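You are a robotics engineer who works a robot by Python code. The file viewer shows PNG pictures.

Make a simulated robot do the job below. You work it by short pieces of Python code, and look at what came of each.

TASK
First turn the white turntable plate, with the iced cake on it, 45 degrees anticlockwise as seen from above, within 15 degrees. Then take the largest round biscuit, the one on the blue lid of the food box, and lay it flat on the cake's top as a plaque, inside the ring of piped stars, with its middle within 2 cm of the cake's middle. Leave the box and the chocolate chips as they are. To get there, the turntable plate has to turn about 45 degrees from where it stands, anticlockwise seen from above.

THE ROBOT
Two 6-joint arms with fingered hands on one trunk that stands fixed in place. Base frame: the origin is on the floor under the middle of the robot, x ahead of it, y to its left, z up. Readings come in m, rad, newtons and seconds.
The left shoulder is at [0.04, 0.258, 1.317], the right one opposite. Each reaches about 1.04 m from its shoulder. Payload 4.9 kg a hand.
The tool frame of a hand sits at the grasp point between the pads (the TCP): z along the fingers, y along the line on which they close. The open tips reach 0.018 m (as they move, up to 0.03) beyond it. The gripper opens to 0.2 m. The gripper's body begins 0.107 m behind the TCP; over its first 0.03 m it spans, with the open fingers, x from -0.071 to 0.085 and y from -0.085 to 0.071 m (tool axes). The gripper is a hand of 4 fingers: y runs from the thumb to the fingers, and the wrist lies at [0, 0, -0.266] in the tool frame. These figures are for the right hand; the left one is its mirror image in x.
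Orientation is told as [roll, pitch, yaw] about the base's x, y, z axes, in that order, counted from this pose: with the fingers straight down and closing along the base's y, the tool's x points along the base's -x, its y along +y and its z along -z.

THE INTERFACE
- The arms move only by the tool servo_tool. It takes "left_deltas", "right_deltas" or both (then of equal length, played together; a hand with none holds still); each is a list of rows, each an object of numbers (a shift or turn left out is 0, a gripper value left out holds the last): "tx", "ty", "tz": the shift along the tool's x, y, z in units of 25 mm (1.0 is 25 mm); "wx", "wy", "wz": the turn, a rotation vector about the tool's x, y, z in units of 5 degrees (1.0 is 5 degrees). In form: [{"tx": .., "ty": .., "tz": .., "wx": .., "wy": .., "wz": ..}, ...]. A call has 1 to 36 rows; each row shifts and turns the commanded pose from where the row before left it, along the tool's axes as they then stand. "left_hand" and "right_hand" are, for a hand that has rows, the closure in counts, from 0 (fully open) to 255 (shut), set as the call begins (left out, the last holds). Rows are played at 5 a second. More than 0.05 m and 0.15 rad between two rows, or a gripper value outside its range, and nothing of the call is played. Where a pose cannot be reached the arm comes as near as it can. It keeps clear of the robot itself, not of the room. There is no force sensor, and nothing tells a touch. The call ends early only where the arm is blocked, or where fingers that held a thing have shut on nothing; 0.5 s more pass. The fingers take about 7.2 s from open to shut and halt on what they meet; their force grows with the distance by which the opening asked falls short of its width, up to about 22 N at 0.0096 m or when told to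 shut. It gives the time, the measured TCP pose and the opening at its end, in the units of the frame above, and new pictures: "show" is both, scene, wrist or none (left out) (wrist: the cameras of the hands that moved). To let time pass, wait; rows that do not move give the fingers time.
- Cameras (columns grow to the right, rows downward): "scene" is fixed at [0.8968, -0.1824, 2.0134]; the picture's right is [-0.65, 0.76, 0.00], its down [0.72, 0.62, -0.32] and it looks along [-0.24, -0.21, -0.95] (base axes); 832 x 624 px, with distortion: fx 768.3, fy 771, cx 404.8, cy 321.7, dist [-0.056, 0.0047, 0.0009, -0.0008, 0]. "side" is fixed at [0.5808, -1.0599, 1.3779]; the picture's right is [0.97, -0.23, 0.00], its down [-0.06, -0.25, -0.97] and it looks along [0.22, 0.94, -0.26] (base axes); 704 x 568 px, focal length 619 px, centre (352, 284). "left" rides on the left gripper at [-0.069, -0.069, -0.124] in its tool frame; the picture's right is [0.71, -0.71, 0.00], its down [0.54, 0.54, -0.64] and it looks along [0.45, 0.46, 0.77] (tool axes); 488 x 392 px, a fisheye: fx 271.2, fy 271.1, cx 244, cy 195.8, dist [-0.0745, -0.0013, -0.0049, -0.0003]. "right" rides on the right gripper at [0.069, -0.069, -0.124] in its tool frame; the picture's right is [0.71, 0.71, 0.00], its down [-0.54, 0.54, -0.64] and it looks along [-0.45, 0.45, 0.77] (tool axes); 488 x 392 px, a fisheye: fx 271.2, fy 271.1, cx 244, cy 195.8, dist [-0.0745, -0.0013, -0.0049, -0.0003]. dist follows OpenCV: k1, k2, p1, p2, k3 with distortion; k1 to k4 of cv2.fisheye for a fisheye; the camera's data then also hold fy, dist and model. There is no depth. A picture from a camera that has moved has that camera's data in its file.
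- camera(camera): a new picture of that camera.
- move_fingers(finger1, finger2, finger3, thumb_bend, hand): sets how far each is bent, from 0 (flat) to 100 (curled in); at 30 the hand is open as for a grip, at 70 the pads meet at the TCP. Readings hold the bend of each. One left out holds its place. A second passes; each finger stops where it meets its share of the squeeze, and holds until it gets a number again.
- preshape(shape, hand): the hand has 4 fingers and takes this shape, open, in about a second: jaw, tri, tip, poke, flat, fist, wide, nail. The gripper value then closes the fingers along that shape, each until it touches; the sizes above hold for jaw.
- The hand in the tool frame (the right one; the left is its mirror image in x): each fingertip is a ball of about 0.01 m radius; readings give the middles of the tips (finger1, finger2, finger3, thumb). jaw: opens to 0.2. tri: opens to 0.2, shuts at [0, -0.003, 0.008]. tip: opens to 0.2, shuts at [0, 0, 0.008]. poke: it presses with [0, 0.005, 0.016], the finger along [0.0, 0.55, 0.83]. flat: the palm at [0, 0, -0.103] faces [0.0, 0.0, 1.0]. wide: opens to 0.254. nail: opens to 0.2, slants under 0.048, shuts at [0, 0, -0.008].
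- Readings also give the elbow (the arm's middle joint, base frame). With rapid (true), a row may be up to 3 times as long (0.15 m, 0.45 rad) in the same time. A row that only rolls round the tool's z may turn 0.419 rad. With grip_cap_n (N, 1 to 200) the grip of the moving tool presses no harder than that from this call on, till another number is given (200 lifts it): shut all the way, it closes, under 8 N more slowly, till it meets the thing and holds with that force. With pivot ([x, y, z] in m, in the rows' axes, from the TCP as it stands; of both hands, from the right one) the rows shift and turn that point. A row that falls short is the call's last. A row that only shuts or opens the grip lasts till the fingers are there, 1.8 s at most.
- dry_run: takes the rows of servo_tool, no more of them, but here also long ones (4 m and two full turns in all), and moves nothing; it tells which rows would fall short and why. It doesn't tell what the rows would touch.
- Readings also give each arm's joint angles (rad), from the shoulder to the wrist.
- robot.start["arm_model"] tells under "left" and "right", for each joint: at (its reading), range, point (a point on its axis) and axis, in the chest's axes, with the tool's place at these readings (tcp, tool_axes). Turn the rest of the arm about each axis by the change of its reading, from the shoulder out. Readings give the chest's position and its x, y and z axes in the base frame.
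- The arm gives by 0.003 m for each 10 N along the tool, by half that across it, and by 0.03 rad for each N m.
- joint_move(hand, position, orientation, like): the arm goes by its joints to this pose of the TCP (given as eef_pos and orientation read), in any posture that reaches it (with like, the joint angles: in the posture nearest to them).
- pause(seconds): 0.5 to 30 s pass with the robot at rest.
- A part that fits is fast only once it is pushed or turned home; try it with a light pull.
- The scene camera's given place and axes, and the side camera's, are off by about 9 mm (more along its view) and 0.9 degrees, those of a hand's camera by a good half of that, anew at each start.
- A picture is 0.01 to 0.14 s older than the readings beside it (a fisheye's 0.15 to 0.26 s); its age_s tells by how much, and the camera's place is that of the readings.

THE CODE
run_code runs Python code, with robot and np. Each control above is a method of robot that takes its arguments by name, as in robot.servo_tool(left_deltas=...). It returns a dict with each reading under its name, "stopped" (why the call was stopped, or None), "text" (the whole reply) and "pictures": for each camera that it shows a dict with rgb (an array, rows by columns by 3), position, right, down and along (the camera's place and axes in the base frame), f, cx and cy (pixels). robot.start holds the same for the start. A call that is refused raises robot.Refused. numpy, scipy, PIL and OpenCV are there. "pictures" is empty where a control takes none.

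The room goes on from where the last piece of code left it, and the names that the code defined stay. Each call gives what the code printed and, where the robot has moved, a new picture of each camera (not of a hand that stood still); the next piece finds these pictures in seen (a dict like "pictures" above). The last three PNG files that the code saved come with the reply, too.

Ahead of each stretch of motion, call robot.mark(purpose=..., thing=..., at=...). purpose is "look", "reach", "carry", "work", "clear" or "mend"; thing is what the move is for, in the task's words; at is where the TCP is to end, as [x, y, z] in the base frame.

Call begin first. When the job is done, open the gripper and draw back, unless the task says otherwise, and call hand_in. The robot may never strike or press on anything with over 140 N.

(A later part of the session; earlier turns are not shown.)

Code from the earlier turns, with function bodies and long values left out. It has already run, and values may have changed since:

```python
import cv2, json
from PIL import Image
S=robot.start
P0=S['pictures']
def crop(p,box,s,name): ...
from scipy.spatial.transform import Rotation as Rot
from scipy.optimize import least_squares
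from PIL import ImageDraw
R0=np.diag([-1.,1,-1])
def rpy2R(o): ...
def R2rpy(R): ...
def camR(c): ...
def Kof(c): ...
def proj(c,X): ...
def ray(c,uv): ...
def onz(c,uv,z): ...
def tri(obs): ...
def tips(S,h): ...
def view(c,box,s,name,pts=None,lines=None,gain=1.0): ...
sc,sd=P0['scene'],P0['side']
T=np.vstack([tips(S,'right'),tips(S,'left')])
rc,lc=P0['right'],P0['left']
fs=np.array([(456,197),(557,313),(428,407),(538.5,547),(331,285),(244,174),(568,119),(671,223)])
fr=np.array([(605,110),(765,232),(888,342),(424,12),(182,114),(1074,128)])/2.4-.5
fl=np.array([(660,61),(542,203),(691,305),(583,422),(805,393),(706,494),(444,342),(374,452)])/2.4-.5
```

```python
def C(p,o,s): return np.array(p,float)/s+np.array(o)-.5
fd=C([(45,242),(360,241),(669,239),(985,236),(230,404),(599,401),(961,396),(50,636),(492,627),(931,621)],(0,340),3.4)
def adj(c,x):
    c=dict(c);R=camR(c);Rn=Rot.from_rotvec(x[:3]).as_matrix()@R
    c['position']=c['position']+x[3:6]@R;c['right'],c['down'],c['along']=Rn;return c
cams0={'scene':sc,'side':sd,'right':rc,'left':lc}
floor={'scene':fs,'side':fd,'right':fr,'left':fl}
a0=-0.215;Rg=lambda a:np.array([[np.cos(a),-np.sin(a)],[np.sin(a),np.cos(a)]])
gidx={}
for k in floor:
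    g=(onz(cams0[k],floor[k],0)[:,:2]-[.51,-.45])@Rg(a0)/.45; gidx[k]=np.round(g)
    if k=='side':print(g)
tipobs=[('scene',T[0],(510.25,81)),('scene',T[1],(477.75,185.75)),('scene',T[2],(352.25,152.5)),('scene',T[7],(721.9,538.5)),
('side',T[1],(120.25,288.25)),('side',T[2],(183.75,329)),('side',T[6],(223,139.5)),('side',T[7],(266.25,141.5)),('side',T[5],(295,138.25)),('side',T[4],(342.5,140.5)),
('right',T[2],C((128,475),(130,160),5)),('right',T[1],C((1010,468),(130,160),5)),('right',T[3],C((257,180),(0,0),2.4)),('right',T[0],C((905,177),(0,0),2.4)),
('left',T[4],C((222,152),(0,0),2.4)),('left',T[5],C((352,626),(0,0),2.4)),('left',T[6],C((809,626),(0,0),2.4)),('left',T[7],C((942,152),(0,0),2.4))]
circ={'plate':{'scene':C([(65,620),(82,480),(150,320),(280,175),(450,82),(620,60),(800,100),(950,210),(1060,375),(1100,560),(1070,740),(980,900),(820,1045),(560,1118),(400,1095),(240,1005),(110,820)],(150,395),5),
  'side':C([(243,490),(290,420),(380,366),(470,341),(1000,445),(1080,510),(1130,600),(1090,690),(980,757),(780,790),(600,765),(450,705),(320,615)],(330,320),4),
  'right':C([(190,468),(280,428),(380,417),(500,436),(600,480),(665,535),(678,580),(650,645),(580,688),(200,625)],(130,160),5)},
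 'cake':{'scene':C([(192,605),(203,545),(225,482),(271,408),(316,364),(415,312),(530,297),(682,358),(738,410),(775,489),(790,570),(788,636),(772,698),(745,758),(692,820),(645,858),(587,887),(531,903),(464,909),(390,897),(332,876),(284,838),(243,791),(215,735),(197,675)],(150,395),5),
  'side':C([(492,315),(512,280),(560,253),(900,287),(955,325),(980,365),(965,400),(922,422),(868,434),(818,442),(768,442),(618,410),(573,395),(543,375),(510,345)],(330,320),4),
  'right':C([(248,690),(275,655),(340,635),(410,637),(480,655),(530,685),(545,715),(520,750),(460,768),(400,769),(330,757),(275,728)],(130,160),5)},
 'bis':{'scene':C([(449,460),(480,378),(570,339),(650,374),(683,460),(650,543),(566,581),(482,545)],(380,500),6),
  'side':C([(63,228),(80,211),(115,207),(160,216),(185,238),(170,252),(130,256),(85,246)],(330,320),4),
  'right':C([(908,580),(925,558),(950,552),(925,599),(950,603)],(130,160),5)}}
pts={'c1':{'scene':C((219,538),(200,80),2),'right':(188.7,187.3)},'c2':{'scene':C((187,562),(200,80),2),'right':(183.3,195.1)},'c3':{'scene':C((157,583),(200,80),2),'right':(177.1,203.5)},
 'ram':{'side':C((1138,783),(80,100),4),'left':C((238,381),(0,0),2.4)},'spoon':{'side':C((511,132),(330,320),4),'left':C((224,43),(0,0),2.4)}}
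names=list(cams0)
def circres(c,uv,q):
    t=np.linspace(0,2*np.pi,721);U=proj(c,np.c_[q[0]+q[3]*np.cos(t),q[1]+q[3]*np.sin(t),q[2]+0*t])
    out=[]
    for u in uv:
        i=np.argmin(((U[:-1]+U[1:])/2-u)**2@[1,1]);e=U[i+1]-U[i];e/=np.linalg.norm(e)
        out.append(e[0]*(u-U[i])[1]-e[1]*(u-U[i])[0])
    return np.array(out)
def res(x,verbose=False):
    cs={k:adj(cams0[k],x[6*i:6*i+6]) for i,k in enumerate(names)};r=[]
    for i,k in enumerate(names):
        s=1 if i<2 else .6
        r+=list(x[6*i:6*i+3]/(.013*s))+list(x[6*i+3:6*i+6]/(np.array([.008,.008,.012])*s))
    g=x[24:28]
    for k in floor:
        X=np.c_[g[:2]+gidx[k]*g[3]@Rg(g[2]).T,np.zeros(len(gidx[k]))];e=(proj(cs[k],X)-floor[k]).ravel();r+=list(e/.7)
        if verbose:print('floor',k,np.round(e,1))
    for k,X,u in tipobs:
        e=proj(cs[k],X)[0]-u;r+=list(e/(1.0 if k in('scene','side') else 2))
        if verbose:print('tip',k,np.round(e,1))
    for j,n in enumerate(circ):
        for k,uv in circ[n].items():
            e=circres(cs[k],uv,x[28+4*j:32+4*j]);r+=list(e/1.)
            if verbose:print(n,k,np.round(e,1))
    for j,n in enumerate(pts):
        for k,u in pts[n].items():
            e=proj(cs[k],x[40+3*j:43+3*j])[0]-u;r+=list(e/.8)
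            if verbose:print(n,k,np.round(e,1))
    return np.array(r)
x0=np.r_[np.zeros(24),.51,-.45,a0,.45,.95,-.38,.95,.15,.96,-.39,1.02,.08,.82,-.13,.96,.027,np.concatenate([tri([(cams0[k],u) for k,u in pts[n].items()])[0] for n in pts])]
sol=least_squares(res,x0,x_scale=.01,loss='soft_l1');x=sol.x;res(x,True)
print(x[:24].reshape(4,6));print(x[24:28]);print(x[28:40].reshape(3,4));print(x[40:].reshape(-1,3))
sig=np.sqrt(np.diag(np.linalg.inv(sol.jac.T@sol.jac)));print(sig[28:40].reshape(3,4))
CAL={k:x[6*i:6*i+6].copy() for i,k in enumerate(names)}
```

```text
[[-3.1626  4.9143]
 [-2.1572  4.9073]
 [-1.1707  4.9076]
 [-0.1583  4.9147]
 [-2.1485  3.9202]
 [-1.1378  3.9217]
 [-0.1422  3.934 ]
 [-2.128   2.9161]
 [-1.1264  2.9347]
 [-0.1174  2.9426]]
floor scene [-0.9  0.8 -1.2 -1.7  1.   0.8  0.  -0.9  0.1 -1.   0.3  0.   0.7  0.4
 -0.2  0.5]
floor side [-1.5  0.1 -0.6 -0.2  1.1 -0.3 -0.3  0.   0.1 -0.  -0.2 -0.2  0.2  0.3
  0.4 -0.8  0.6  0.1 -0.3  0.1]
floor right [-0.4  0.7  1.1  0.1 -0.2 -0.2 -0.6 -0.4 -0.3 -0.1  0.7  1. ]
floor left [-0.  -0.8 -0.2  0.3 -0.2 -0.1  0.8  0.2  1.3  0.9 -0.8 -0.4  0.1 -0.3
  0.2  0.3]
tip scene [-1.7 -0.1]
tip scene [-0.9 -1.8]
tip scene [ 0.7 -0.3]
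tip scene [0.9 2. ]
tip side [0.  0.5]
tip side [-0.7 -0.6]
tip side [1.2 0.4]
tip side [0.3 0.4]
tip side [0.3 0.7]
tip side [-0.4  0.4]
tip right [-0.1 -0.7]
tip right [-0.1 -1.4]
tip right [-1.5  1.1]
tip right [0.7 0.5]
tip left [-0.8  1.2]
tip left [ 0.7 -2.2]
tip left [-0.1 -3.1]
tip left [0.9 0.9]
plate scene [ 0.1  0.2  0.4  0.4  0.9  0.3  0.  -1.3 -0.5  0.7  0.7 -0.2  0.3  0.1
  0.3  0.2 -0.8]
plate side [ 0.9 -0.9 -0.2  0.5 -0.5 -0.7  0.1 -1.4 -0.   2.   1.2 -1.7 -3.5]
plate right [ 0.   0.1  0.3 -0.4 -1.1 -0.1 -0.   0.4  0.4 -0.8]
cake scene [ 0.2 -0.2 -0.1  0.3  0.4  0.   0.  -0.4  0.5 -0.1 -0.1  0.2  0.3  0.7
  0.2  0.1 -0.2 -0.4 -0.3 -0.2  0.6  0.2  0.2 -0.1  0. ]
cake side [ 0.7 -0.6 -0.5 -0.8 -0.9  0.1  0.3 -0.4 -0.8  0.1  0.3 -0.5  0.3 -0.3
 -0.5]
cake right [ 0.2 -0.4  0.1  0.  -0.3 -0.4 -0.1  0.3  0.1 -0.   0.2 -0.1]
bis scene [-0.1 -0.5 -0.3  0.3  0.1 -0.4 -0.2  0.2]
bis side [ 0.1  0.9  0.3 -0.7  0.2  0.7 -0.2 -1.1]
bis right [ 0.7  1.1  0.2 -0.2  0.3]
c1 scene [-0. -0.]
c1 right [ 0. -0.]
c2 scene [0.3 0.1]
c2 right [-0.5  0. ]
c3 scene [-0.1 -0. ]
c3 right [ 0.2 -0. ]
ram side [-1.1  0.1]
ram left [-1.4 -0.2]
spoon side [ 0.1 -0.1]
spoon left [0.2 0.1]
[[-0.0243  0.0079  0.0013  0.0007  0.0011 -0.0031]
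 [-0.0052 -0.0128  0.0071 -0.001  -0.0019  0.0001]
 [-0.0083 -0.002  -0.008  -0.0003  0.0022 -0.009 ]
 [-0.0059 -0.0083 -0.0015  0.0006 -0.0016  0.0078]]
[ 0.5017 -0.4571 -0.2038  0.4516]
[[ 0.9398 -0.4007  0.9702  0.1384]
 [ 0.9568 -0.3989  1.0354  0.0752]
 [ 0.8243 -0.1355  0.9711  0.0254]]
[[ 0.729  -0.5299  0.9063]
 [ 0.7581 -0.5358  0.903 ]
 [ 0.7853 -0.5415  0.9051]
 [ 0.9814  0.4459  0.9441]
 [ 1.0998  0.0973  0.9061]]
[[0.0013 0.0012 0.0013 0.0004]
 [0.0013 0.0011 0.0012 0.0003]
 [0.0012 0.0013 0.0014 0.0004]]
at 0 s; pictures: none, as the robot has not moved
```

```python
def cal(p,k): return adj(p,CAL[k])
SC,SD,RC,LC=[cal(cams0[k],k) for k in names]
PL=x[28:32].copy();CK=x[32:36].copy();BI=x[36:40].copy()
ga=x[26];U=np.array([np.cos(ga),np.sin(ga),0]);V=np.array([-np.sin(ga),np.cos(ga),0])
print('counter edge u',onz(SC,[(224,191),(406,427),(547,610)],.9)@U)
lid=onz(SC,C([(108,400),(150,310),(305,183),(380,167),(470,205),(555,325),(690,495),(820,665),(300,740),(130,490)],(380,500),6),.963);print('lid',lid,lid@U,lid@V,'bis',BI[:3]@U,BI[:3]@V)
print('chips',onz(SC,[(309,385),(309,401),(323,385)],.907))
# upper cabinet lower front edge: line along V
def line_uz(c,uv):
    d=ray(c,uv)[0];return np.array([c['position']@U,c['position'][2]]),np.array([d@U,d[2]])
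p1,d1=line_uz(SC,(176,623));p2,d2=line_uz(SD,(600,27))
t=np.linalg.solve(np.c_[d1,-d2],p2-p1);print('cabinet edge u,z',p1+t[0]*d1,'cake u',CK[:3]@U)
AM=S['arm_model']['right'];chest=np.array([0,0,1.317])
def fk(q):
    R=np.eye(3);p=np.zeros(3);J=[]
    for i in range(7):
        a=np.array(AM['axis'][i]);o=np.array(AM['point'][i]);J.append(R@o+p+chest)
        if np.linalg.norm(a)<.5: continue
        Ri=Rot.from_rotvec(a/np.linalg.norm(a)*(q[i]-AM['at'][i])).as_matrix()
        p=p+R@(o-Ri@o);R=R@Ri
    return R@np.array(AM['tcp'])+p+chest,R@np.array(AM['tool_axes']).T,np.array(J)
idx=[0,1,3,4,5,6];rng=np.array(AM['range'])[idx]
def ik(p,R,q0):
    def f(v):
        q=np.zeros(7);q[idx]=v;a,b,_=fk(q);return np.r_[a-p,.3*Rot.from_matrix(b@R.T).as_rotvec()]
    s=least_squares(f,np.clip(np.array(q0)[idx],rng[:,0]+1e-4,rng[:,1]-1e-4),bounds=(rng[:,0],rng[:,1]));q=np.zeros(7);q[idx]=s.x
    return q,np.linalg.norm(s.fun)
def Rh(head,tilt,roll=0):
    # heading of the fingers, tilt from straight down, roll about the fingers (deg)
    return Rot.from_euler('ZYZ',[head,-tilt,roll],degrees=True).as_matrix()@R0
q0=np.array(S['right_joint angles'])
for tilt in (70,60,45):
  for k in (1,0):
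    print('tilt',tilt,'follow',k);q=q0
    for az in (165,180,195,210):
        p=np.r_[PL[:2]+.135*np.array([np.cos(np.radians(az)),np.sin(np.radians(az))]),.963]
        q,e=ik(p,Rh(-15+k*(az-165),tilt),q);print(az,q[idx],round(e,4),fk(q)[2][3])
for tilt in (35,40,45):
    q,e=ik(np.r_[BI[:2],.98],Rh(-11.7,tilt),q0);print('bis',tilt,q[idx],e)
    q,e=ik(np.array([.947,-.387,1.047]),Rh(-8,tilt),q);print('cake',tilt,q[idx],e)
```

```text
counter edge u [0.7762 0.7766 0.7777]
lid [[ 0.8797 -0.2187  0.963 ]
 [ 0.8593 -0.2243  0.963 ]
 [ 0.8163 -0.216   0.963 ]
 [ 0.8028 -0.2057  0.963 ]
 [ 0.796  -0.1853  0.963 ]
 [ 0.8035 -0.1547  0.963 ]
 [ 0.8119 -0.1098  0.963 ]
 [ 0.8209 -0.0665  0.963 ]
 [ 0.9055 -0.1416  0.963 ]
 [ 0.8907 -0.2028  0.963 ]] [0.9057 0.8869 0.8431 0.8278 0.817  0.8182 0.8173 0.8174 0.9154 0.9133] [-0.0362 -0.0457 -0.0464 -0.039  -0.0204  0.0111  0.0568  0.101   0.0446
 -0.0183] bis 0.834692059611365 0.034064895052132914
chips [[ 0.7706 -0.4905  0.907 ]
 [ 0.7884 -0.4737  0.907 ]
 [ 0.7569 -0.4746  0.907 ]]
cabinet edge u,z [1.0501 1.4741] cake u 1.0176832784539456
tilt 70 follow 1
165 [ 0.2719  0.317   1.4735 -2.8623  0.5396  1.412 ] 0.0879 [ 0.1668 -0.3744  0.9843]
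180 [ 0.2604  0.3757  1.5373 -2.8623  0.664   1.3308] 0.01 [ 0.1611 -0.395   0.99  ]
195 [ 0.325   0.5251  1.3742 -2.2125  0.715   0.737 ] 0.0 [ 0.1742 -0.4452  1.0215]
210 [ 0.5438  0.5737  0.9956 -1.8612  1.0501  0.0743] 0.0 [ 0.2302 -0.4606  1.0658]
tilt 70 follow 0
165 [ 0.2719  0.317   1.4735 -2.8623  0.5396  1.412 ] 0.0879 [ 0.1668 -0.3744  0.9843]
180 [ 0.2661  0.3804  1.479  -2.8623  0.5634  1.4565] 0.0777 [ 0.1627 -0.3967  0.9914]
195 [ 0.2872  0.4238  1.4456 -2.8623  0.5702  1.483 ] 0.0662 [ 0.1678 -0.4116  1.0001]
210 [ 0.3362  0.4424  1.3744 -2.8623  0.5616  1.4856] 0.0543 [ 0.1822 -0.4179  1.0095]
tilt 60 follow 1
165 [ 0.3212  0.3687  1.4942 -2.8623  0.8171  1.3699] 0.0968 [ 0.181  -0.3926  0.9971]
180 [ 0.3322  0.4094  1.5223 -2.8623  0.9258  1.2324] 0.0233 [ 0.1826 -0.4066  1.0041]
195 [ 0.4008  0.5169  1.3828 -2.4924  0.9733  0.8355] 0.0 [ 0.1968 -0.4425  1.0311]
210 [ 0.6005  0.5656  1.0283 -2.1736  1.1846  0.2375] 0.0 [ 0.2451 -0.4581  1.0756]
tilt 60 follow 0
165 [ 0.3212  0.3687  1.4942 -2.8623  0.8171  1.3699] 0.0968 [ 0.181  -0.3926  0.9971]
180 [ 0.316   0.4262  1.4985 -2.8623  0.8371  1.4032] 0.0846 [ 0.1767 -0.4124  1.0042]
195 [ 0.339   0.4623  1.4605 -2.8623  0.8394  1.4158] 0.072 [ 0.182  -0.4245  1.013 ]
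210 [ 0.3916  0.4742  1.3818 -2.8623  0.8264  1.4038] 0.0602 [ 0.197  -0.4285  1.0227]
tilt 45 follow 1
165 [-0.9001  2.5656  1.72   -0.3181 -0.3662  1.6659] 0.1266 [ 0.3055 -0.4613  1.4859]
180 [-0.9613  2.5656  1.5965 -0.8645 -0.3182  2.0067] 0.0766 [ 0.3153 -0.4613  1.4693]
195 [-1.0529  2.5656  1.3948 -1.6235 -0.4081  2.6431] 0.0408 [ 0.3281 -0.4613  1.4435]
210 [-1.1519  2.5656  1.1544 -1.9848 -0.6653  2.9872] 0.0307 [ 0.3392 -0.4613  1.4144]
tilt 45 follow 0
165 [-0.9001  2.5656  1.72   -0.3181 -0.3662  1.6659] 0.1266 [ 0.3055 -0.4613  1.4859]
180 [-0.9211  2.5656  1.673  -0.2672 -0.3343  1.6059] 0.1039 [ 0.309  -0.4613  1.4802]
195 [-0.9526  2.5656  1.6002 -0.2817 -0.2889  1.6043] 0.0873 [ 0.314  -0.4613  1.4717]
210 [-0.9946  2.5656  1.5041 -0.4084 -0.2347  1.7107] 0.0783 [ 0.3203 -0.4613  1.46  ]
bis 35 [-0.7433  2.5656  1.9479 -0.7914 -0.3586  2.1114] 0.2778720640269192
cake 35 [-0.8988  2.5656  1.4163 -1.7613 -0.2588  3.002 ] 0.19376897371503563
bis 40 [-0.7547  2.5656  1.9641 -0.6654 -0.4402  1.9949] 0.2743746927055099
cake 40 [-0.909   2.5656  1.3929 -1.7439 -0.2866  3.0005] 0.1852508944754018
bis 45 [-0.7684  2.5656  1.9782 -0.5789 -0.527   1.9204] 0.2716001104718276
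cake 45 [-0.9169  2.5656  1.4125 -1.4231 -0.3087  2.6771] 0.17846853783255495
at 0 s; pictures: none, as the robot has not moved
```

```python
def ikall(p,R):
    out=[]
    for a,b in ((.3,.4),(-.8,2.4)):
      for q5 in (-2.2,-.7,.7,2.2):
        for q6 in (-1,1):
          for q7 in (-2,0,2):
            q,e=ik(p,R,[a,b,0,1.3,q5,q6,q7])
            if e<1e-4 and not any(np.abs(q-o).max()<.02 for o in out): out.append(q)
    return out
def rim(az,r=.135,z=.963): return np.r_[PL[:2]+r*np.array([np.cos(np.radians(az)),np.sin(np.radians(az))]),z]
print('now',q0[idx])
for n,p,R in [('rim165',rim(165),Rh(-15,70)),('rim187',rim(187),Rh(7,70)),('rim210',rim(210),Rh(30,70)),('bis',np.r_[BI[:2],.98],Rh(-11.7,42)),('cake',np.array([.947,-.387,1.047]),Rh(-8,42))]:
    print(n,[q[idx] for q in ikall(p,R)])
```

```text
now [ 0.044  2.098  1.82  -1.607  1.796  1.592]
rim165 [array([ 0.2907,  0.1062,  1.5711, -0.0768, -0.8022, -0.9617]), array([0.2907, 0.1061, 1.5713, 2.6463, 0.8028, 1.7618])]
rim187 [array([ 0.2757,  0.4481,  1.4916, -2.5995,  0.6668,  1.1135]), array([ 0.2757,  0.4479,  1.4914,  0.8854, -0.6663, -1.6857])]
rim210 [array([ 0.5438,  0.5737,  0.9956, -1.8612,  1.0501,  0.0743]), array([ 0.5438,  0.5736,  0.9956,  1.8444, -1.0498, -2.5035])]
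bis [array([ 0.6272, -0.3249,  1.3371, -0.0444, -1.5066, -0.8584]), array([ 0.6272, -0.325 ,  1.3373,  2.2196,  1.5071,  1.4059])]
cake [array([ 1.0827,  0.1519,  0.7459,  0.4173, -1.2958, -1.1827]), array([1.0827, 0.1519, 0.7461, 2.8347, 1.2964, 1.235 ])]
at 0 s; pictures: none, as the robot has not moved
```

```python
qg=np.array([.29,.1,0,1.57,-.08,-.8,.6])
for az,h in ((168,-4),(183,8),(198,20),(213,32)):
    q,e=ik(rim(az,.14,.966),Rh(h,66,-90),qg);qg=q;print(az,h,q[idx],round(e,4))
for pp in ([.70,-.37,1.03],[.68,-.38,1.10]):
  q1,e=ik(np.array(pp),Rh(-4,66,-90),[.29,.1,0,1.57,-.08,-.8,.6]);print(q1,e)
  a=fk(q0)[0];b=np.array(pp)
  for s in np.linspace(0,1,11):
    p,R,J=fk(q0+(q1-q0)*s);t=np.clip((p-a)@(b-a)/((b-a)@(b-a)),0,1)
    print(round(s,1),p,R[:,2],'off',round(np.linalg.norm(p-a-t*(b-a)),3),'elbow',J[3])
view(sd,(335,355,425,445),12,'a.png',gain=1.4)
view(sd,(90,230,220,350),9,'b.png',gain=1.8)
```

```text
168 -4 [ 0.2845  0.2494  1.607   0.372  -0.8645  0.338 ] 0.0
183 8 [ 0.2889  0.4495  1.5278  0.8824 -0.7986 -0.0363] 0.0
198 20 [ 0.3795  0.5639  1.3213  1.4284 -0.8752 -0.5061] 0.0
213 32 [ 0.6025  0.583   0.9501  1.7999 -1.1555 -0.871 ] 0.0
[ 0.0685  0.4301  0.      2.0252  0.4675 -1.0952  0.6029] 1.857336289559419e-11
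0.0 [ 0.4595 -0.5228  1.2243] [ 0.0012  0.0014 -1.    ] off 0.0 elbow [ 0.0645 -0.5806  1.506 ]
0.1 [ 0.5088 -0.4601  1.1926] [ 0.1855  0.2916 -0.9384] off 0.031 elbow [ 0.0666 -0.6073  1.45  ]
0.2 [ 0.5568 -0.3977  1.1934] [ 0.3641  0.548  -0.7531] off 0.079 elbow [ 0.0692 -0.6243  1.3903]
0.3 [ 0.6012 -0.3537  1.2202] [ 0.5293  0.7037 -0.474 ] off 0.133 elbow [ 0.0722 -0.6311  1.3287]
0.4 [ 0.6407 -0.3394  1.2569] [ 0.6762  0.7176 -0.167 ] off 0.178 elbow [ 0.0755 -0.6276  1.2668]
0.5 [ 0.6743 -0.3551  1.2834] [0.8012 0.5919 0.0879] off 0.203 elbow [ 0.0791 -0.6138  1.2063]
0.6 [ 0.7007 -0.3894  1.283 ] [0.9004 0.3728 0.2241] off 0.204 elbow [ 0.0827 -0.5902  1.149 ]
0.7 [ 0.7185 -0.4236  1.2486] [0.9681 0.1344 0.2113] off 0.182 elbow [ 0.0863 -0.5573  1.0965]
0.8 [ 0.7255 -0.4387  1.1848] [ 0.9969 -0.0466  0.0641] off 0.139 elbow [ 0.0899 -0.5162  1.0501]
0.9 [ 0.7197 -0.4216  1.1057] [ 0.9793 -0.1173 -0.165 ] off 0.078 elbow [ 0.0931 -0.4678  1.0112]
1.0 [ 0.7  -0.37  1.03] [ 0.9113 -0.0637 -0.4067] off 0.0 elbow [ 0.0959 -0.4137  0.9809]
[ 0.1062  0.6092  0.      2.1478  0.6202 -1.2601  0.7801] 4.669583045921397e-10
0.0 [ 0.4595 -0.5228  1.2243] [ 0.0012  0.0014 -1.    ] off 0.0 elbow [ 0.0645 -0.5806  1.506 ]
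0.1 [ 0.509  -0.4551  1.1973] [ 0.1921  0.2865 -0.9386] off 0.031 elbow [ 0.0658 -0.6049  1.4563]
0.2 [ 0.5562 -0.3877  1.2047] [ 0.3739  0.5426 -0.7522] off 0.078 elbow [ 0.0679 -0.6215  1.4036]
0.3 [ 0.5988 -0.3398  1.2397] [ 0.5382  0.6993 -0.4705] off 0.132 elbow [ 0.0708 -0.63    1.349 ]
0.4 [ 0.6356 -0.3236  1.2852] [ 0.6814  0.7139 -0.1613] off 0.179 elbow [ 0.0744 -0.6304  1.2939]
0.5 [ 0.6663 -0.3392  1.3202] [0.8027 0.5891 0.0933] off 0.208 elbow [ 0.0787 -0.6225  1.2393]
0.6 [ 0.6903 -0.3748  1.3277] [0.8999 0.3727 0.2265] off 0.211 elbow [ 0.0835 -0.6065  1.1865]
0.7 [ 0.706  -0.4114  1.3004] [0.9677 0.14   0.2097] off 0.188 elbow [ 0.0887 -0.5829  1.1368]
0.8 [ 0.711  -0.4304  1.2433] [ 0.9975 -0.0352  0.0608] off 0.142 elbow [ 0.0942 -0.552   1.0912]
0.9 [ 0.7028 -0.4202  1.1706] [ 0.9803 -0.1054 -0.1669] off 0.078 elbow [ 0.0997 -0.5147  1.0507]
1.0 [ 0.68 -0.38  1.1 ] [ 0.9113 -0.0637 -0.4067] off 0.0 elbow [ 0.105  -0.4716  1.0162]
at 0 s; pictures: a.png, b.png
```

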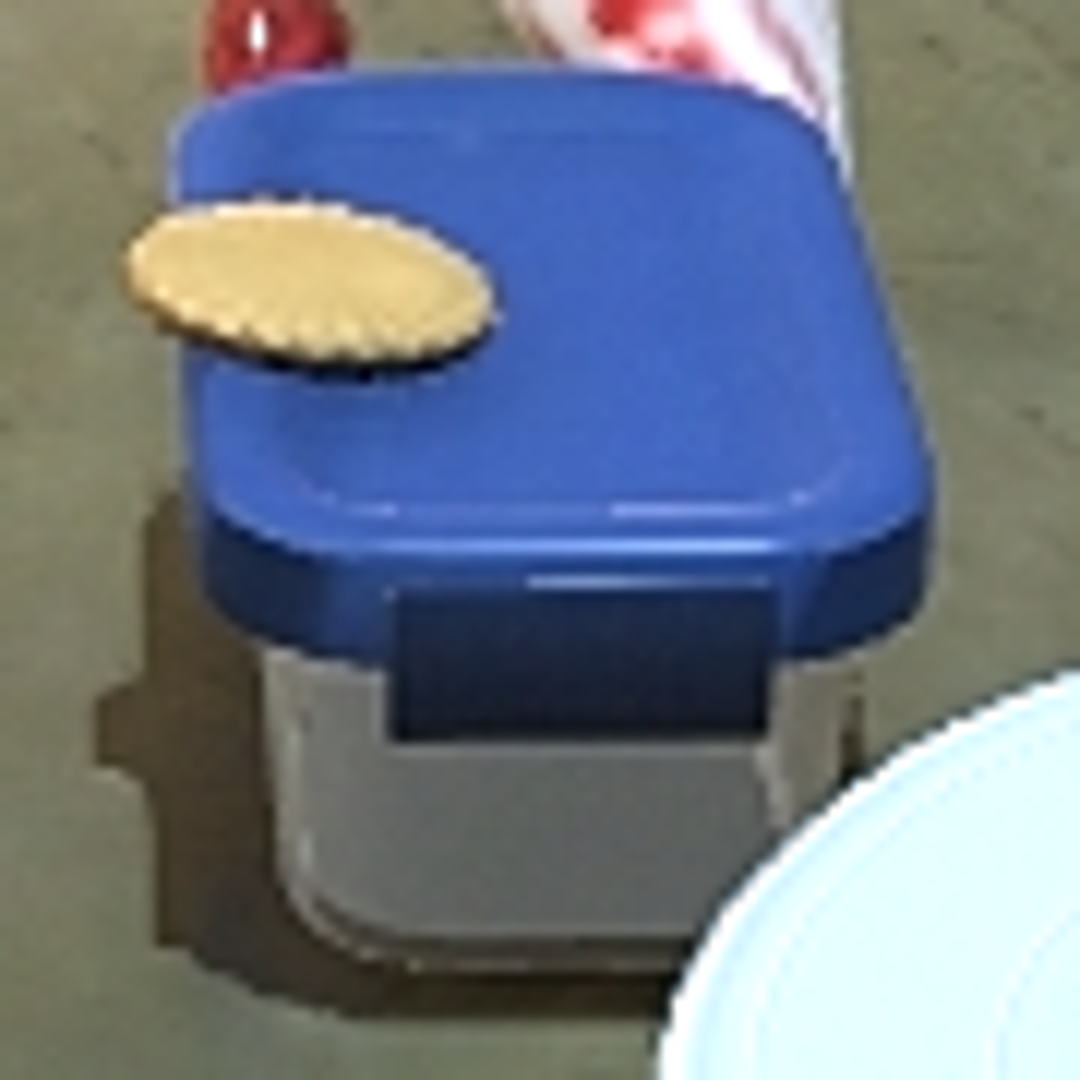

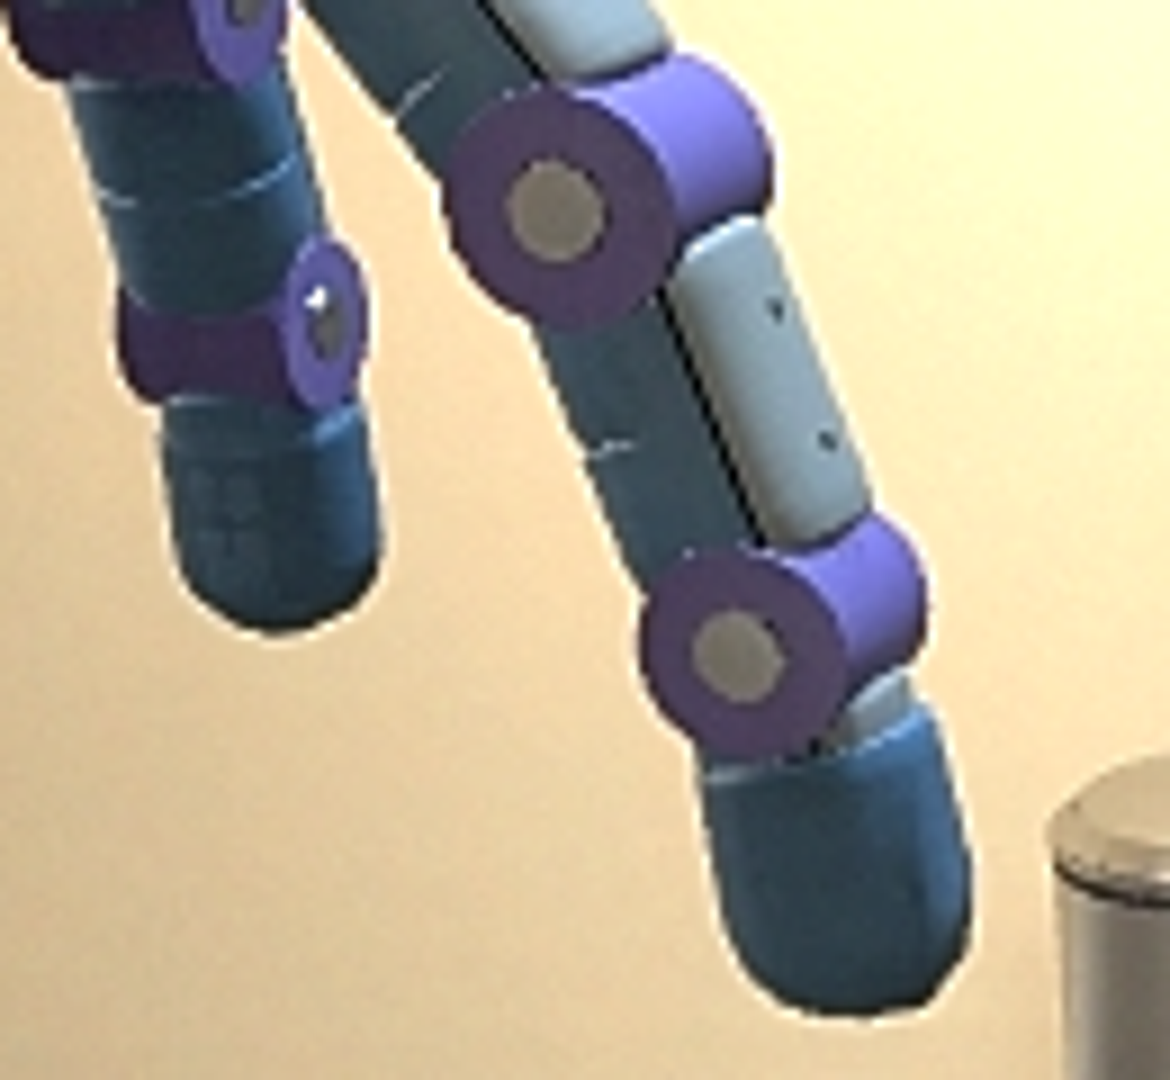

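```python
def rep(r):
    print(r['stopped'],'t',r['clock'],'pos',r['right_eef_pos'],'ori',r['right_orientation'],'w',r['right_gripper_width'],'bend',r['right_bend'],'\n tips',r['right_fingertips'],'\n q',r['right_joint angles']);print(tips(r,'right'))
pp=np.array([.70,-.37,1.025]);Rp=Rh(-4,66,-90)
q1,e=ik(pp,Rp,[.29,.1,0,1.57,-.08,-.8,.6])
robot.mark(purpose='reach',thing='white turntable plate',at=pp.tolist())
r=robot.preshape(shape='tip',hand='right');rep(r)
try:
    r=robot.joint_move(hand='right',position=pp.tolist(),orientation=R2rpy(Rp).tolist(),like=q1.tolist());rep(r);print(r['text'])
except robot.Refused as e: print('refused',e)
```

```text
None t 0.9 pos [0.4596, -0.5231, 1.2247] ori [0.0, 0.001, -0.364] w 0.1999 bend [0.0, 30.0, 0.0, 30.0] 
 tips [[0.1452, -0.0005, -0.0119], [0.0002, 0.1084, 0.0083], [-0.1451, 0.0003, -0.0128], [0.0003, -0.11, 0.0077]] 
 q [0.044, 2.098, 0.0, 1.82, -1.607, 1.796, 1.592]
[[ 0.3237 -0.4719  1.2367]
 [ 0.498  -0.4217  1.2164]
 [ 0.5953 -0.5745  1.2374]
 [ 0.4202 -0.6258  1.217 ]]
refused it found no way there; nothing moved
at 1 s; pictures: scene, side
```

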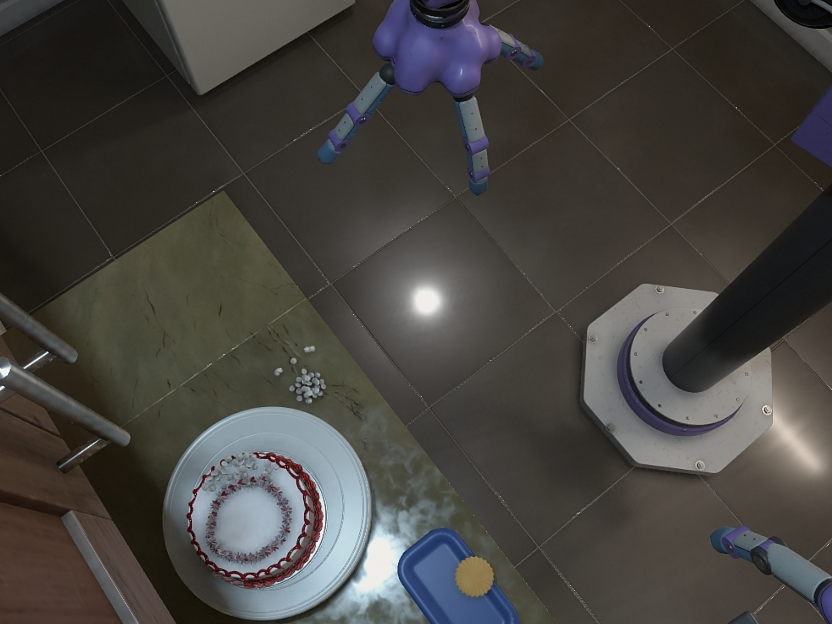

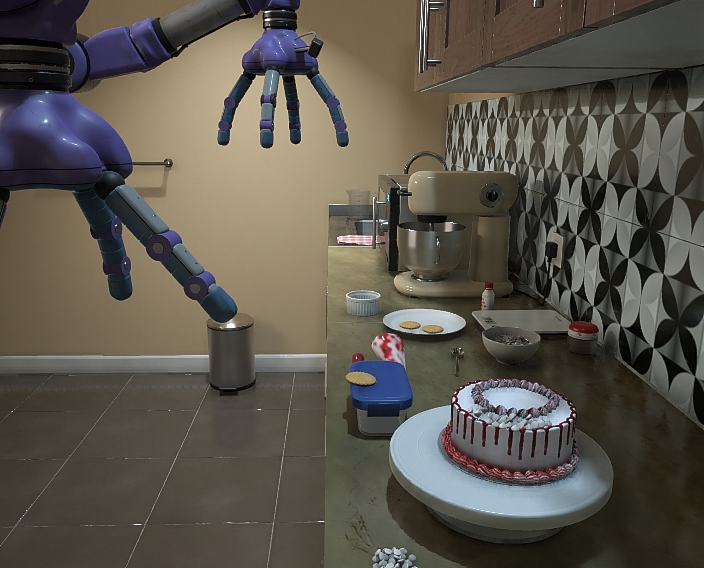

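```python
P1=dict(seen);S1=r
def swing(qa,qb):
    a=fk(qa)[0];b=fk(qb)[0];m=0;lo=9
    for s in np.linspace(0,1,21):
        p=fk(qa+(qb-qa)*s)[0];t=np.clip((p-a)@(b-a)/((b-a)@(b-a)),0,1);m=max(m,np.linalg.norm(p-a-t*(b-a)));lo=min(lo,p[2]-min(a[2],b[2]))
    return round(m,3),round(lo,3)
for pp in ([.70,-.37,1.025],[.74,-.37,1.01],[.72,-.42,1.01],[.72,-.33,1.01]):
  for h,t in ((-4,66),(-4,72),(-4,80),(6,66),(6,72)):
    q1,e=ik(np.array(pp),Rh(h,t,-90),[.29,.1,0,1.57,.3,-.8,.6]);print(pp,h,t,q1[idx],swing(q0,q1))
```

```text
[0.7, -0.37, 1.025] -4 66 [ 0.0626  0.4254  2.0189  0.4592 -1.0812  0.5962] (np.float64(0.206), np.float64(-0.0))
[0.7, -0.37, 1.025] -4 72 [ 0.0069  0.4174  2.0124  0.332  -0.8918  0.5816] (np.float64(0.186), np.float64(0.0))
[0.7, -0.37, 1.025] -4 80 [-0.0497  0.3934  1.9811  0.1348 -0.6408  0.592 ] (np.float64(0.16), np.float64(0.0))
[0.7, -0.37, 1.025] 6 66 [ 0.0423  0.5982  1.9827  0.7226 -0.9432  0.4303] (np.float64(0.209), np.float64(0.0))
[0.7, -0.37, 1.025] 6 72 [-0.0135  0.595   1.9748  0.6202 -0.7497  0.3994] (np.float64(0.191), np.float64(0.0))
[0.74, -0.37, 1.01] -4 66 [ 0.1545  0.3418  1.8795  0.4342 -1.0293  0.49  ] (np.float64(0.209), np.float64(0.0))
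[0.74, -0.37, 1.01] -4 72 [ 0.1033  0.3362  1.8732  0.3278 -0.841   0.4677] (np.float64(0.188), np.float64(-0.0))
[0.74, -0.37, 1.01] -4 80 [ 0.0516  0.3195  1.8415  0.1611 -0.5879  0.464 ] (np.float64(0.161), np.float64(0.0))
[0.74, -0.37, 1.01] 6 66 [ 0.1463  0.4801  1.844   0.7266 -0.9401  0.2875] (np.float64(0.217), np.float64(0.0))
[0.74, -0.37, 1.01] 6 72 [ 0.0952  0.4788  1.8363  0.6629 -0.7482  0.2306] (np.float64(0.199), np.float64(0.0))
[0.72, -0.42, 1.01] -4 66 [ 0.0828  0.5539  1.8994  0.5287 -0.9521  0.5786] (np.float64(0.214), np.float64(0.0))
[0.72, -0.42, 1.01] -4 72 [ 0.0314  0.5446  1.892   0.3944 -0.7704  0.5808] (np.float64(0.194), np.float64(0.0))
[0.72, -0.42, 1.01] -4 80 [-0.0177  0.5159  1.8593  0.1747 -0.532   0.6213] (np.float64(0.168), np.float64(0.0))
[0.72, -0.42, 1.01] 6 66 [ 0.0671  0.6878  1.8498  0.8228 -0.8183  0.3298] (np.float64(0.219), np.float64(0.0))
[0.72, -0.42, 1.01] 6 72 [ 0.0162  0.6823  1.8404  0.7384 -0.6291  0.2905] (np.float64(0.202), np.float64(0.0))
[0.72, -0.33, 1.01] -4 66 [ 0.1106  0.2199  1.9608  0.3516 -1.0799  0.4727] (np.float64(0.199), np.float64(0.0))
[0.72, -0.33, 1.01] -4 72 [ 0.058   0.2145  1.9528  0.2512 -0.8857  0.4408] (np.float64(0.178), np.float64(0.0))
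[0.72, -0.33, 1.01] -4 80 [ 0.0041  0.2017  1.9194  0.0983 -0.6243  0.4237] (np.float64(0.151), np.float64(0.0))
[0.72, -0.33, 1.01] 6 66 [ 0.1021  0.3814  1.9365  0.6377 -1.0036  0.3189] (np.float64(0.206), np.float64(0.0))
[0.72, -0.33, 1.01] 6 72 [ 0.0496  0.3805  1.9276  0.5688 -0.8076  0.2618] (np.float64(0.187), np.float64(0.0))
at 1 s; pictures: none, as the robot has not moved
```

```python
pp=np.array([.70,-.37,1.02]);Rp=Rh(-4,74,-90)
q1,e=ik(pp,Rp,[.29,.1,0,1.57,.3,-.8,.6]);print(swing(q0,q1))
robot.mark(purpose='reach',thing='white turntable plate',at=pp.tolist())
try:
    r=robot.joint_move(hand='right',position=pp.tolist(),orientation=R2rpy(Rp).tolist(),like=q1.tolist());rep(r);print(r['text']);print(rpy2R(r['right_orientation']),Rp)
except robot.Refused as e: print('refused',e)
```

```text
(np.float64(0.179), np.float64(0.0))
refused it found no way there; nothing moved
at 1 s; pictures: scene, side
```

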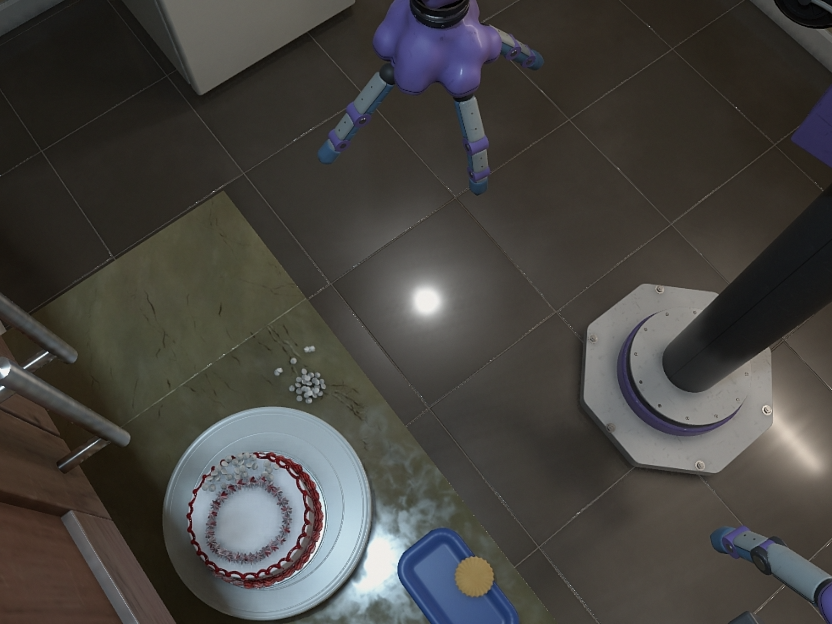

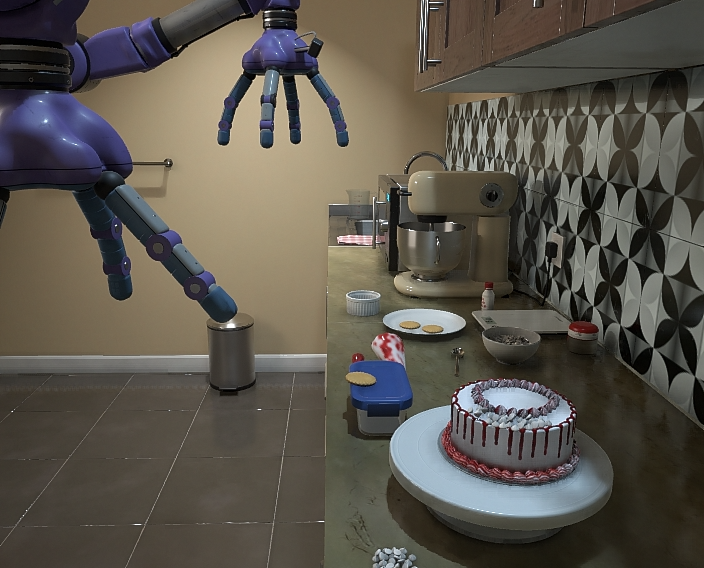

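```python
def rows(poses,p,R):
    out=[]
    for pn,Rn in poses:
        t=R.T@(pn-p)/.025;w=Rot.from_matrix(R.T@Rn).as_rotvec()/np.radians(5)
        out.append(dict(zip(('tx','ty','tz','wx','wy','wz'),map(float,np.r_[t,w]))));p,R=pn,Rn
    return out
def seg(pa,Ra,pb,Rb,n,ease=False):
    w=Rot.from_matrix(Ra.T@Rb).as_rotvec();s=np.arange(1,n+1)/n
    if ease:s=s*s*(3-2*s)
    return [(pa+(pb-pa)*t,Ra@Rot.from_rotvec(w*t).as_matrix()) for t in s]
pc=np.array(S1['right_eef_pos']);Rc=rpy2R(S1['right_orientation'])
print(R2rpy(Rp))
d=robot.dry_run(right_deltas=rows(seg(pc,Rc,pp,Rp,20),pc,Rc));print(d['text'])
a=fk(q0)[0];b=fk(q1)[0]
print([round(float(np.linalg.norm(fk(q0+(q1-q0)*s)[0]-a-s*(b-a))),3) for s in np.linspace(0,1,11)])
print([q[idx] for q in ikall(pp,Rp)])
```

```text
[ 1.2915  0.     -1.6406]
right hand would fall short: row 6, 7, 8, 9, 10, 11, 12, 13, 14, 15, 16, 17, 18, 19, 20 (row 6: the arm can't take that pose from this posture; short by 0.016 m and 0.087 rad; another posture of the arm reaches the last pose)
right fingertips at the last pose, as now bent (base frame): [[0.699, -0.226, 1.023], [0.738, -0.373, 1.122], [0.679, -0.513, 1.022], [0.678, -0.369, 0.911]]
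[0.0, 0.051, 0.097, 0.136, 0.164, 0.178, 0.178, 0.16, 0.124, 0.07, 0.0]
[array([-0.0139,  0.4074,  1.9993,  0.2785, -0.8148,  0.574 ])]
at 1 s; pictures: scene, side
```

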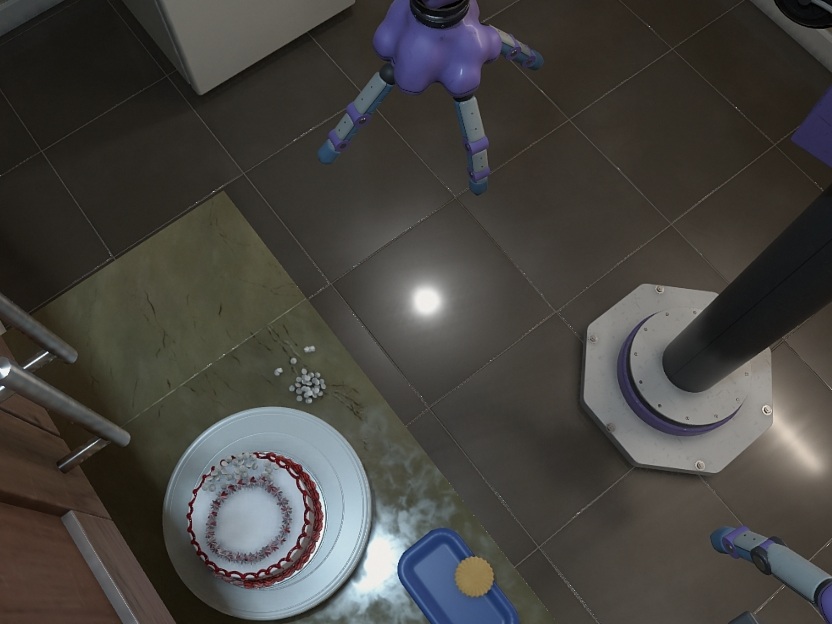

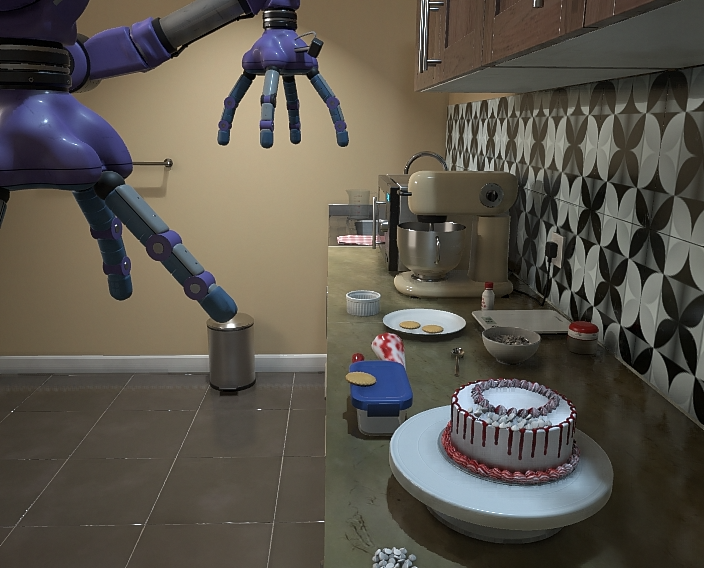

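```python
done=False
for pp,t in (([.68,-.37,1.08],76),([.66,-.37,1.08],82),([.62,-.37,1.10],88)):
    pp=np.array(pp);Rp=Rh(-4,t,-90)
    q1,e=ik(pp,Rp,[.1,.4,0,2,.3,-.8,.6]);print(pp,t,q1,swing(q0,q1))
    robot.mark(purpose='reach',thing='white turntable plate',at=pp.tolist())
    try:
        r=robot.joint_move(hand='right',position=pp.tolist(),orientation=R2rpy(Rp).tolist(),like=q1.tolist());rep(r);done=True;break
    except robot.Refused as e: print('refused',e)
```

```text
[ 0.68 -0.37  1.08] 76 [-0.0238  0.5214  0.      2.1332  0.314  -0.9201  0.7179] (np.float64(0.175), np.float64(0.0))
refused it found no way there; nothing moved
[ 0.66 -0.37  1.08] 82 [-0.1327  0.5551  0.      2.1646  0.1    -0.7417  0.8318] (np.float64(0.153), np.float64(0.0))
None t 9.5 pos [0.6589, -0.371, 1.0812] ori [1.432, 0.0, -1.637] w 0.1994 bend [0.0, 30.0, 0.0, 30.0] 
 tips [[0.1432, 0.0003, -0.0114], [0.0002, 0.1084, 0.0083], [-0.1422, -0.0005, -0.0101], [0.0003, -0.11, 0.0077]] 
 q [-0.881, 2.562, 0.0, 2.168, 2.356, 1.541, -0.787]
[[ 0.6571 -0.2274  1.0831]
 [ 0.6821 -0.3723  1.1874]
 [ 0.6394 -0.5122  1.0821]
 [ 0.6513 -0.3702  0.9712]]
at 9 s; pictures: scene, right, side
```

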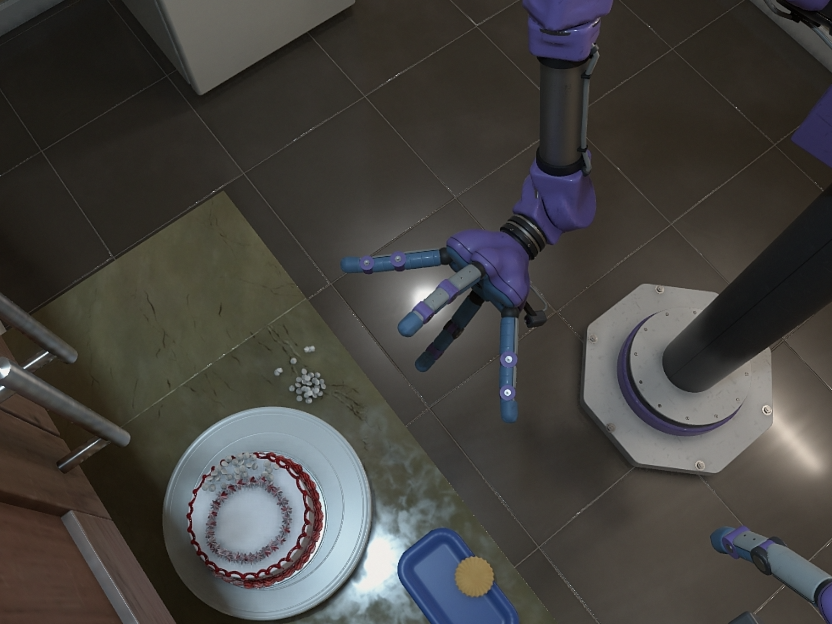

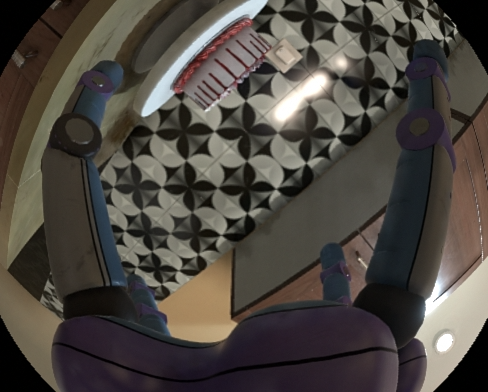

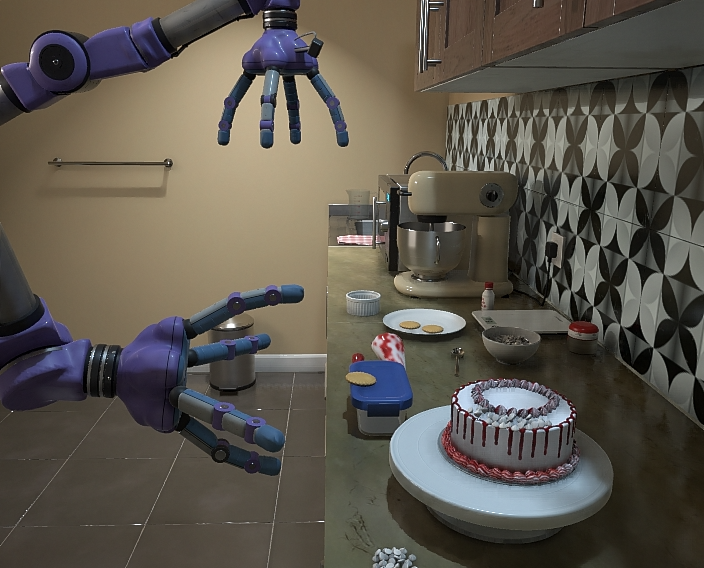

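```python
P2=dict(seen);S2=r;print(r['text'])
qn=np.array(r['right_joint angles']);print('executed, if linear',swing(q0,qn))
print(fk(qn)[:2])
for pp,h,t in (([.66,-.37,1.08],-4,82),([.70,-.37,1.05],-4,74),([.72,-.37,1.03],-4,66),([.70,-.45,1.08],0,74),([.70,-.55,1.08],0,74)):
    for q in ikall(np.array(pp),Rh(h,t,-90)): print(pp,h,t,q[idx],swing(qn,q))
q1,e=ik(np.array([.70,-.37,1.05]),Rh(-4,74,-90),[.1,.4,0,2,.3,-.8,.6])
for s in np.linspace(0,1,11):
    p,R,J=fk(qn+(q1-qn)*s);print(round(s,1),p,R[:,2],'elbow',J[3],'wrist',J[5])
```

```text
clock: 9.5
left_eef_pos: [0.7315, 0.0939, 1.3559]
left_orientation: [0.001, 0.0, -0.364]
left_gripper_width: 0.1998
left_shape: jaw
left_bend: [30.0, 30.0, 30.0, 30.0]
left_fingertips: [[-0.1098, 0.0002, 0.0077], [-0.0002, 0.1097, 0.0083], [0.1094, 0.0003, 0.0088], [0.0006, -0.11, 0.0077]]
left_joint angles: [1.943, -0.215, 0.0, 0.084, 1.241, -2.707, 2.599]
left_elbow: [0.366, 0.1791, 1.4812]
right_eef_pos: [0.6589, -0.371, 1.0812]
right_orientation: [1.432, 0.0, -1.637]
right_gripper_width: 0.1994
right_shape: tip
right_bend: [0.0, 30.0, 0.0, 30.0]
right_fingertips: [[0.1432, 0.0003, -0.0114], [0.0002, 0.1084, 0.0083], [-0.1422, -0.0005, -0.0101], [0.0003, -0.11, 0.0077]]
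right_joint angles: [-0.881, 2.562, 0.0, 2.168, 2.356, 1.541, -0.787]
right_elbow: [0.3005, -0.4636, 1.4902]
chest position: [-0.0004, 0.0006, 1.3167]
chest axes: [[1.0, 0.0001, -0.0001], [-0.0001, 1.0, -0.0002], [0.0001, 0.0002, 1.0]]
executed, if linear (np.float64(0.346), np.float64(0.0))
(array([ 0.6585, -0.3717,  1.0806]), array([[ 0.065 ,  0.1394,  0.9881],
       [ 0.9979, -0.0107, -0.0641],
       [ 0.0017,  0.9902, -0.1398]]))
[0.66, -0.37, 1.08] -4 82 [-0.1327  0.5551  2.1646  0.1    -0.7417  0.8318] (np.float64(0.123), np.float64(-0.007))
[0.66, -0.37, 1.08] -4 82 [-0.1328  0.5551  2.1649  2.857   0.7423 -2.6939] (np.float64(0.168), np.float64(-0.047))
[0.7, -0.37, 1.05] -4 74 [ 0.0162  0.4393  2.0429  0.3275 -0.8985  0.6104] (np.float64(0.08), np.float64(-0.0))
[0.72, -0.37, 1.03] -4 66 [ 0.1231  0.3896  1.9661  0.4664 -1.092   0.5552] (np.float64(0.068), np.float64(0.0))
[0.7, -0.45, 1.08] 0 74 [-0.036   0.9102  1.9847  0.5248 -0.6884  0.7814] (np.float64(0.085), np.float64(0.0))
[0.7, -0.45, 1.08] 0 74 [-0.7332  2.231   1.9846 -0.2801 -0.9025  2.9078] (np.float64(0.232), np.float64(-0.167))
[0.7, -0.45, 1.08] 0 74 [-0.7332  2.2308  1.9849  2.3855  0.9029 -0.7096] (np.float64(0.008), np.float64(0.0))
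[0.7, -0.55, 1.08] 0 74 [-0.1693  1.2615  1.8205  0.4479 -0.3486  1.0024] (np.float64(0.087), np.float64(0.0))
[0.7, -0.55, 1.08] 0 74 [-0.5998  1.8796  1.8207  2.2637  0.5334 -0.6947] (np.float64(0.03), np.float64(0.0))
[0.7, -0.55, 1.08] 0 74 [-0.5999  1.8799  1.8205 -0.6061 -0.533   2.7185] (np.float64(0.16), np.float64(-0.116))
0.0 [ 0.6585 -0.3717  1.0806] [ 0.9881 -0.0641 -0.1398] elbow [ 0.3017 -0.4625  1.4904] wrist [ 0.3959 -0.3547  1.1177]
0.1 [ 0.6615 -0.3558  1.1031] [ 0.9863  0.1162 -0.1169] elbow [ 0.2495 -0.5237  1.478 ] wrist [ 0.3994 -0.3868  1.1342]
0.2 [ 0.653  -0.3416  1.1235] [ 0.9586  0.2736 -0.0792] elbow [ 0.1943 -0.5729  1.4489] wrist [ 0.3983 -0.4144  1.1445]
0.3 [ 0.6386 -0.3308  1.1353] [ 0.9171  0.3956 -0.0496] elbow [ 0.1412 -0.6081  1.4042] wrist [ 0.3949 -0.436   1.1485]
0.4 [ 0.6251 -0.3242  1.1354] [ 0.8794  0.4742 -0.042 ] elbow [ 0.0948 -0.6275  1.3465] wrist [ 0.3915 -0.4502  1.1466]
0.5 [ 0.6188 -0.3221  1.1246] [ 0.8614  0.5045 -0.0591] elbow [ 0.0588 -0.6303  1.2795] wrist [ 0.39   -0.4562  1.1403]
0.6 [ 0.6233 -0.3247  1.1064] [ 0.8705  0.4831 -0.094 ] elbow [ 0.0359 -0.6165  1.208 ] wrist [ 0.3921 -0.4532  1.1314]
0.7 [ 0.6385 -0.3321  1.0861] [ 0.9022  0.4089 -0.137 ] elbow [ 0.0274 -0.5865  1.1373] wrist [ 0.3988 -0.4408  1.1225]
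0.8 [ 0.6605 -0.3436  1.0683] [ 0.9413  0.285  -0.1809] elbow [ 0.033  -0.5418  1.0725] wrist [ 0.4104 -0.4195  1.1164]
0.9 [ 0.6832 -0.3574  1.0559] [ 0.9668  0.1209 -0.2253] elbow [ 0.0509 -0.4844  1.0187] wrist [ 0.4264 -0.3896  1.1158]
1.0 [ 0.7  -0.37  1.05] [ 0.9589 -0.0671 -0.2756] elbow [ 0.0783 -0.4168  0.9799] wrist [ 0.4452 -0.3523  1.1233]
at 9 s; pictures: none, as the robot has not moved
```

```python
pp=np.array([.72,-.37,1.04]);Rp=Rh(-4,68,-90)
q1,e=ik(pp,Rp,[.1,.4,0,2,.3,-.8,.6]);print(q1,swing(qn,q1),len(ikall(pp,Rp)))
robot.mark(purpose='reach',thing='white turntable plate',at=pp.tolist())
try:
    r=robot.joint_move(hand='right',position=pp.tolist(),orientation=R2rpy(Rp).tolist(),like=q1.tolist());rep(r)
except robot.Refused as e: print('refused',e)
```

```text
[ 0.1152  0.3967  0.      1.9789  0.4443 -1.0568  0.5593] (np.float64(0.071), np.float64(0.0)) 1
refused it found no way there; nothing moved
at 9 s; pictures: scene, side
```

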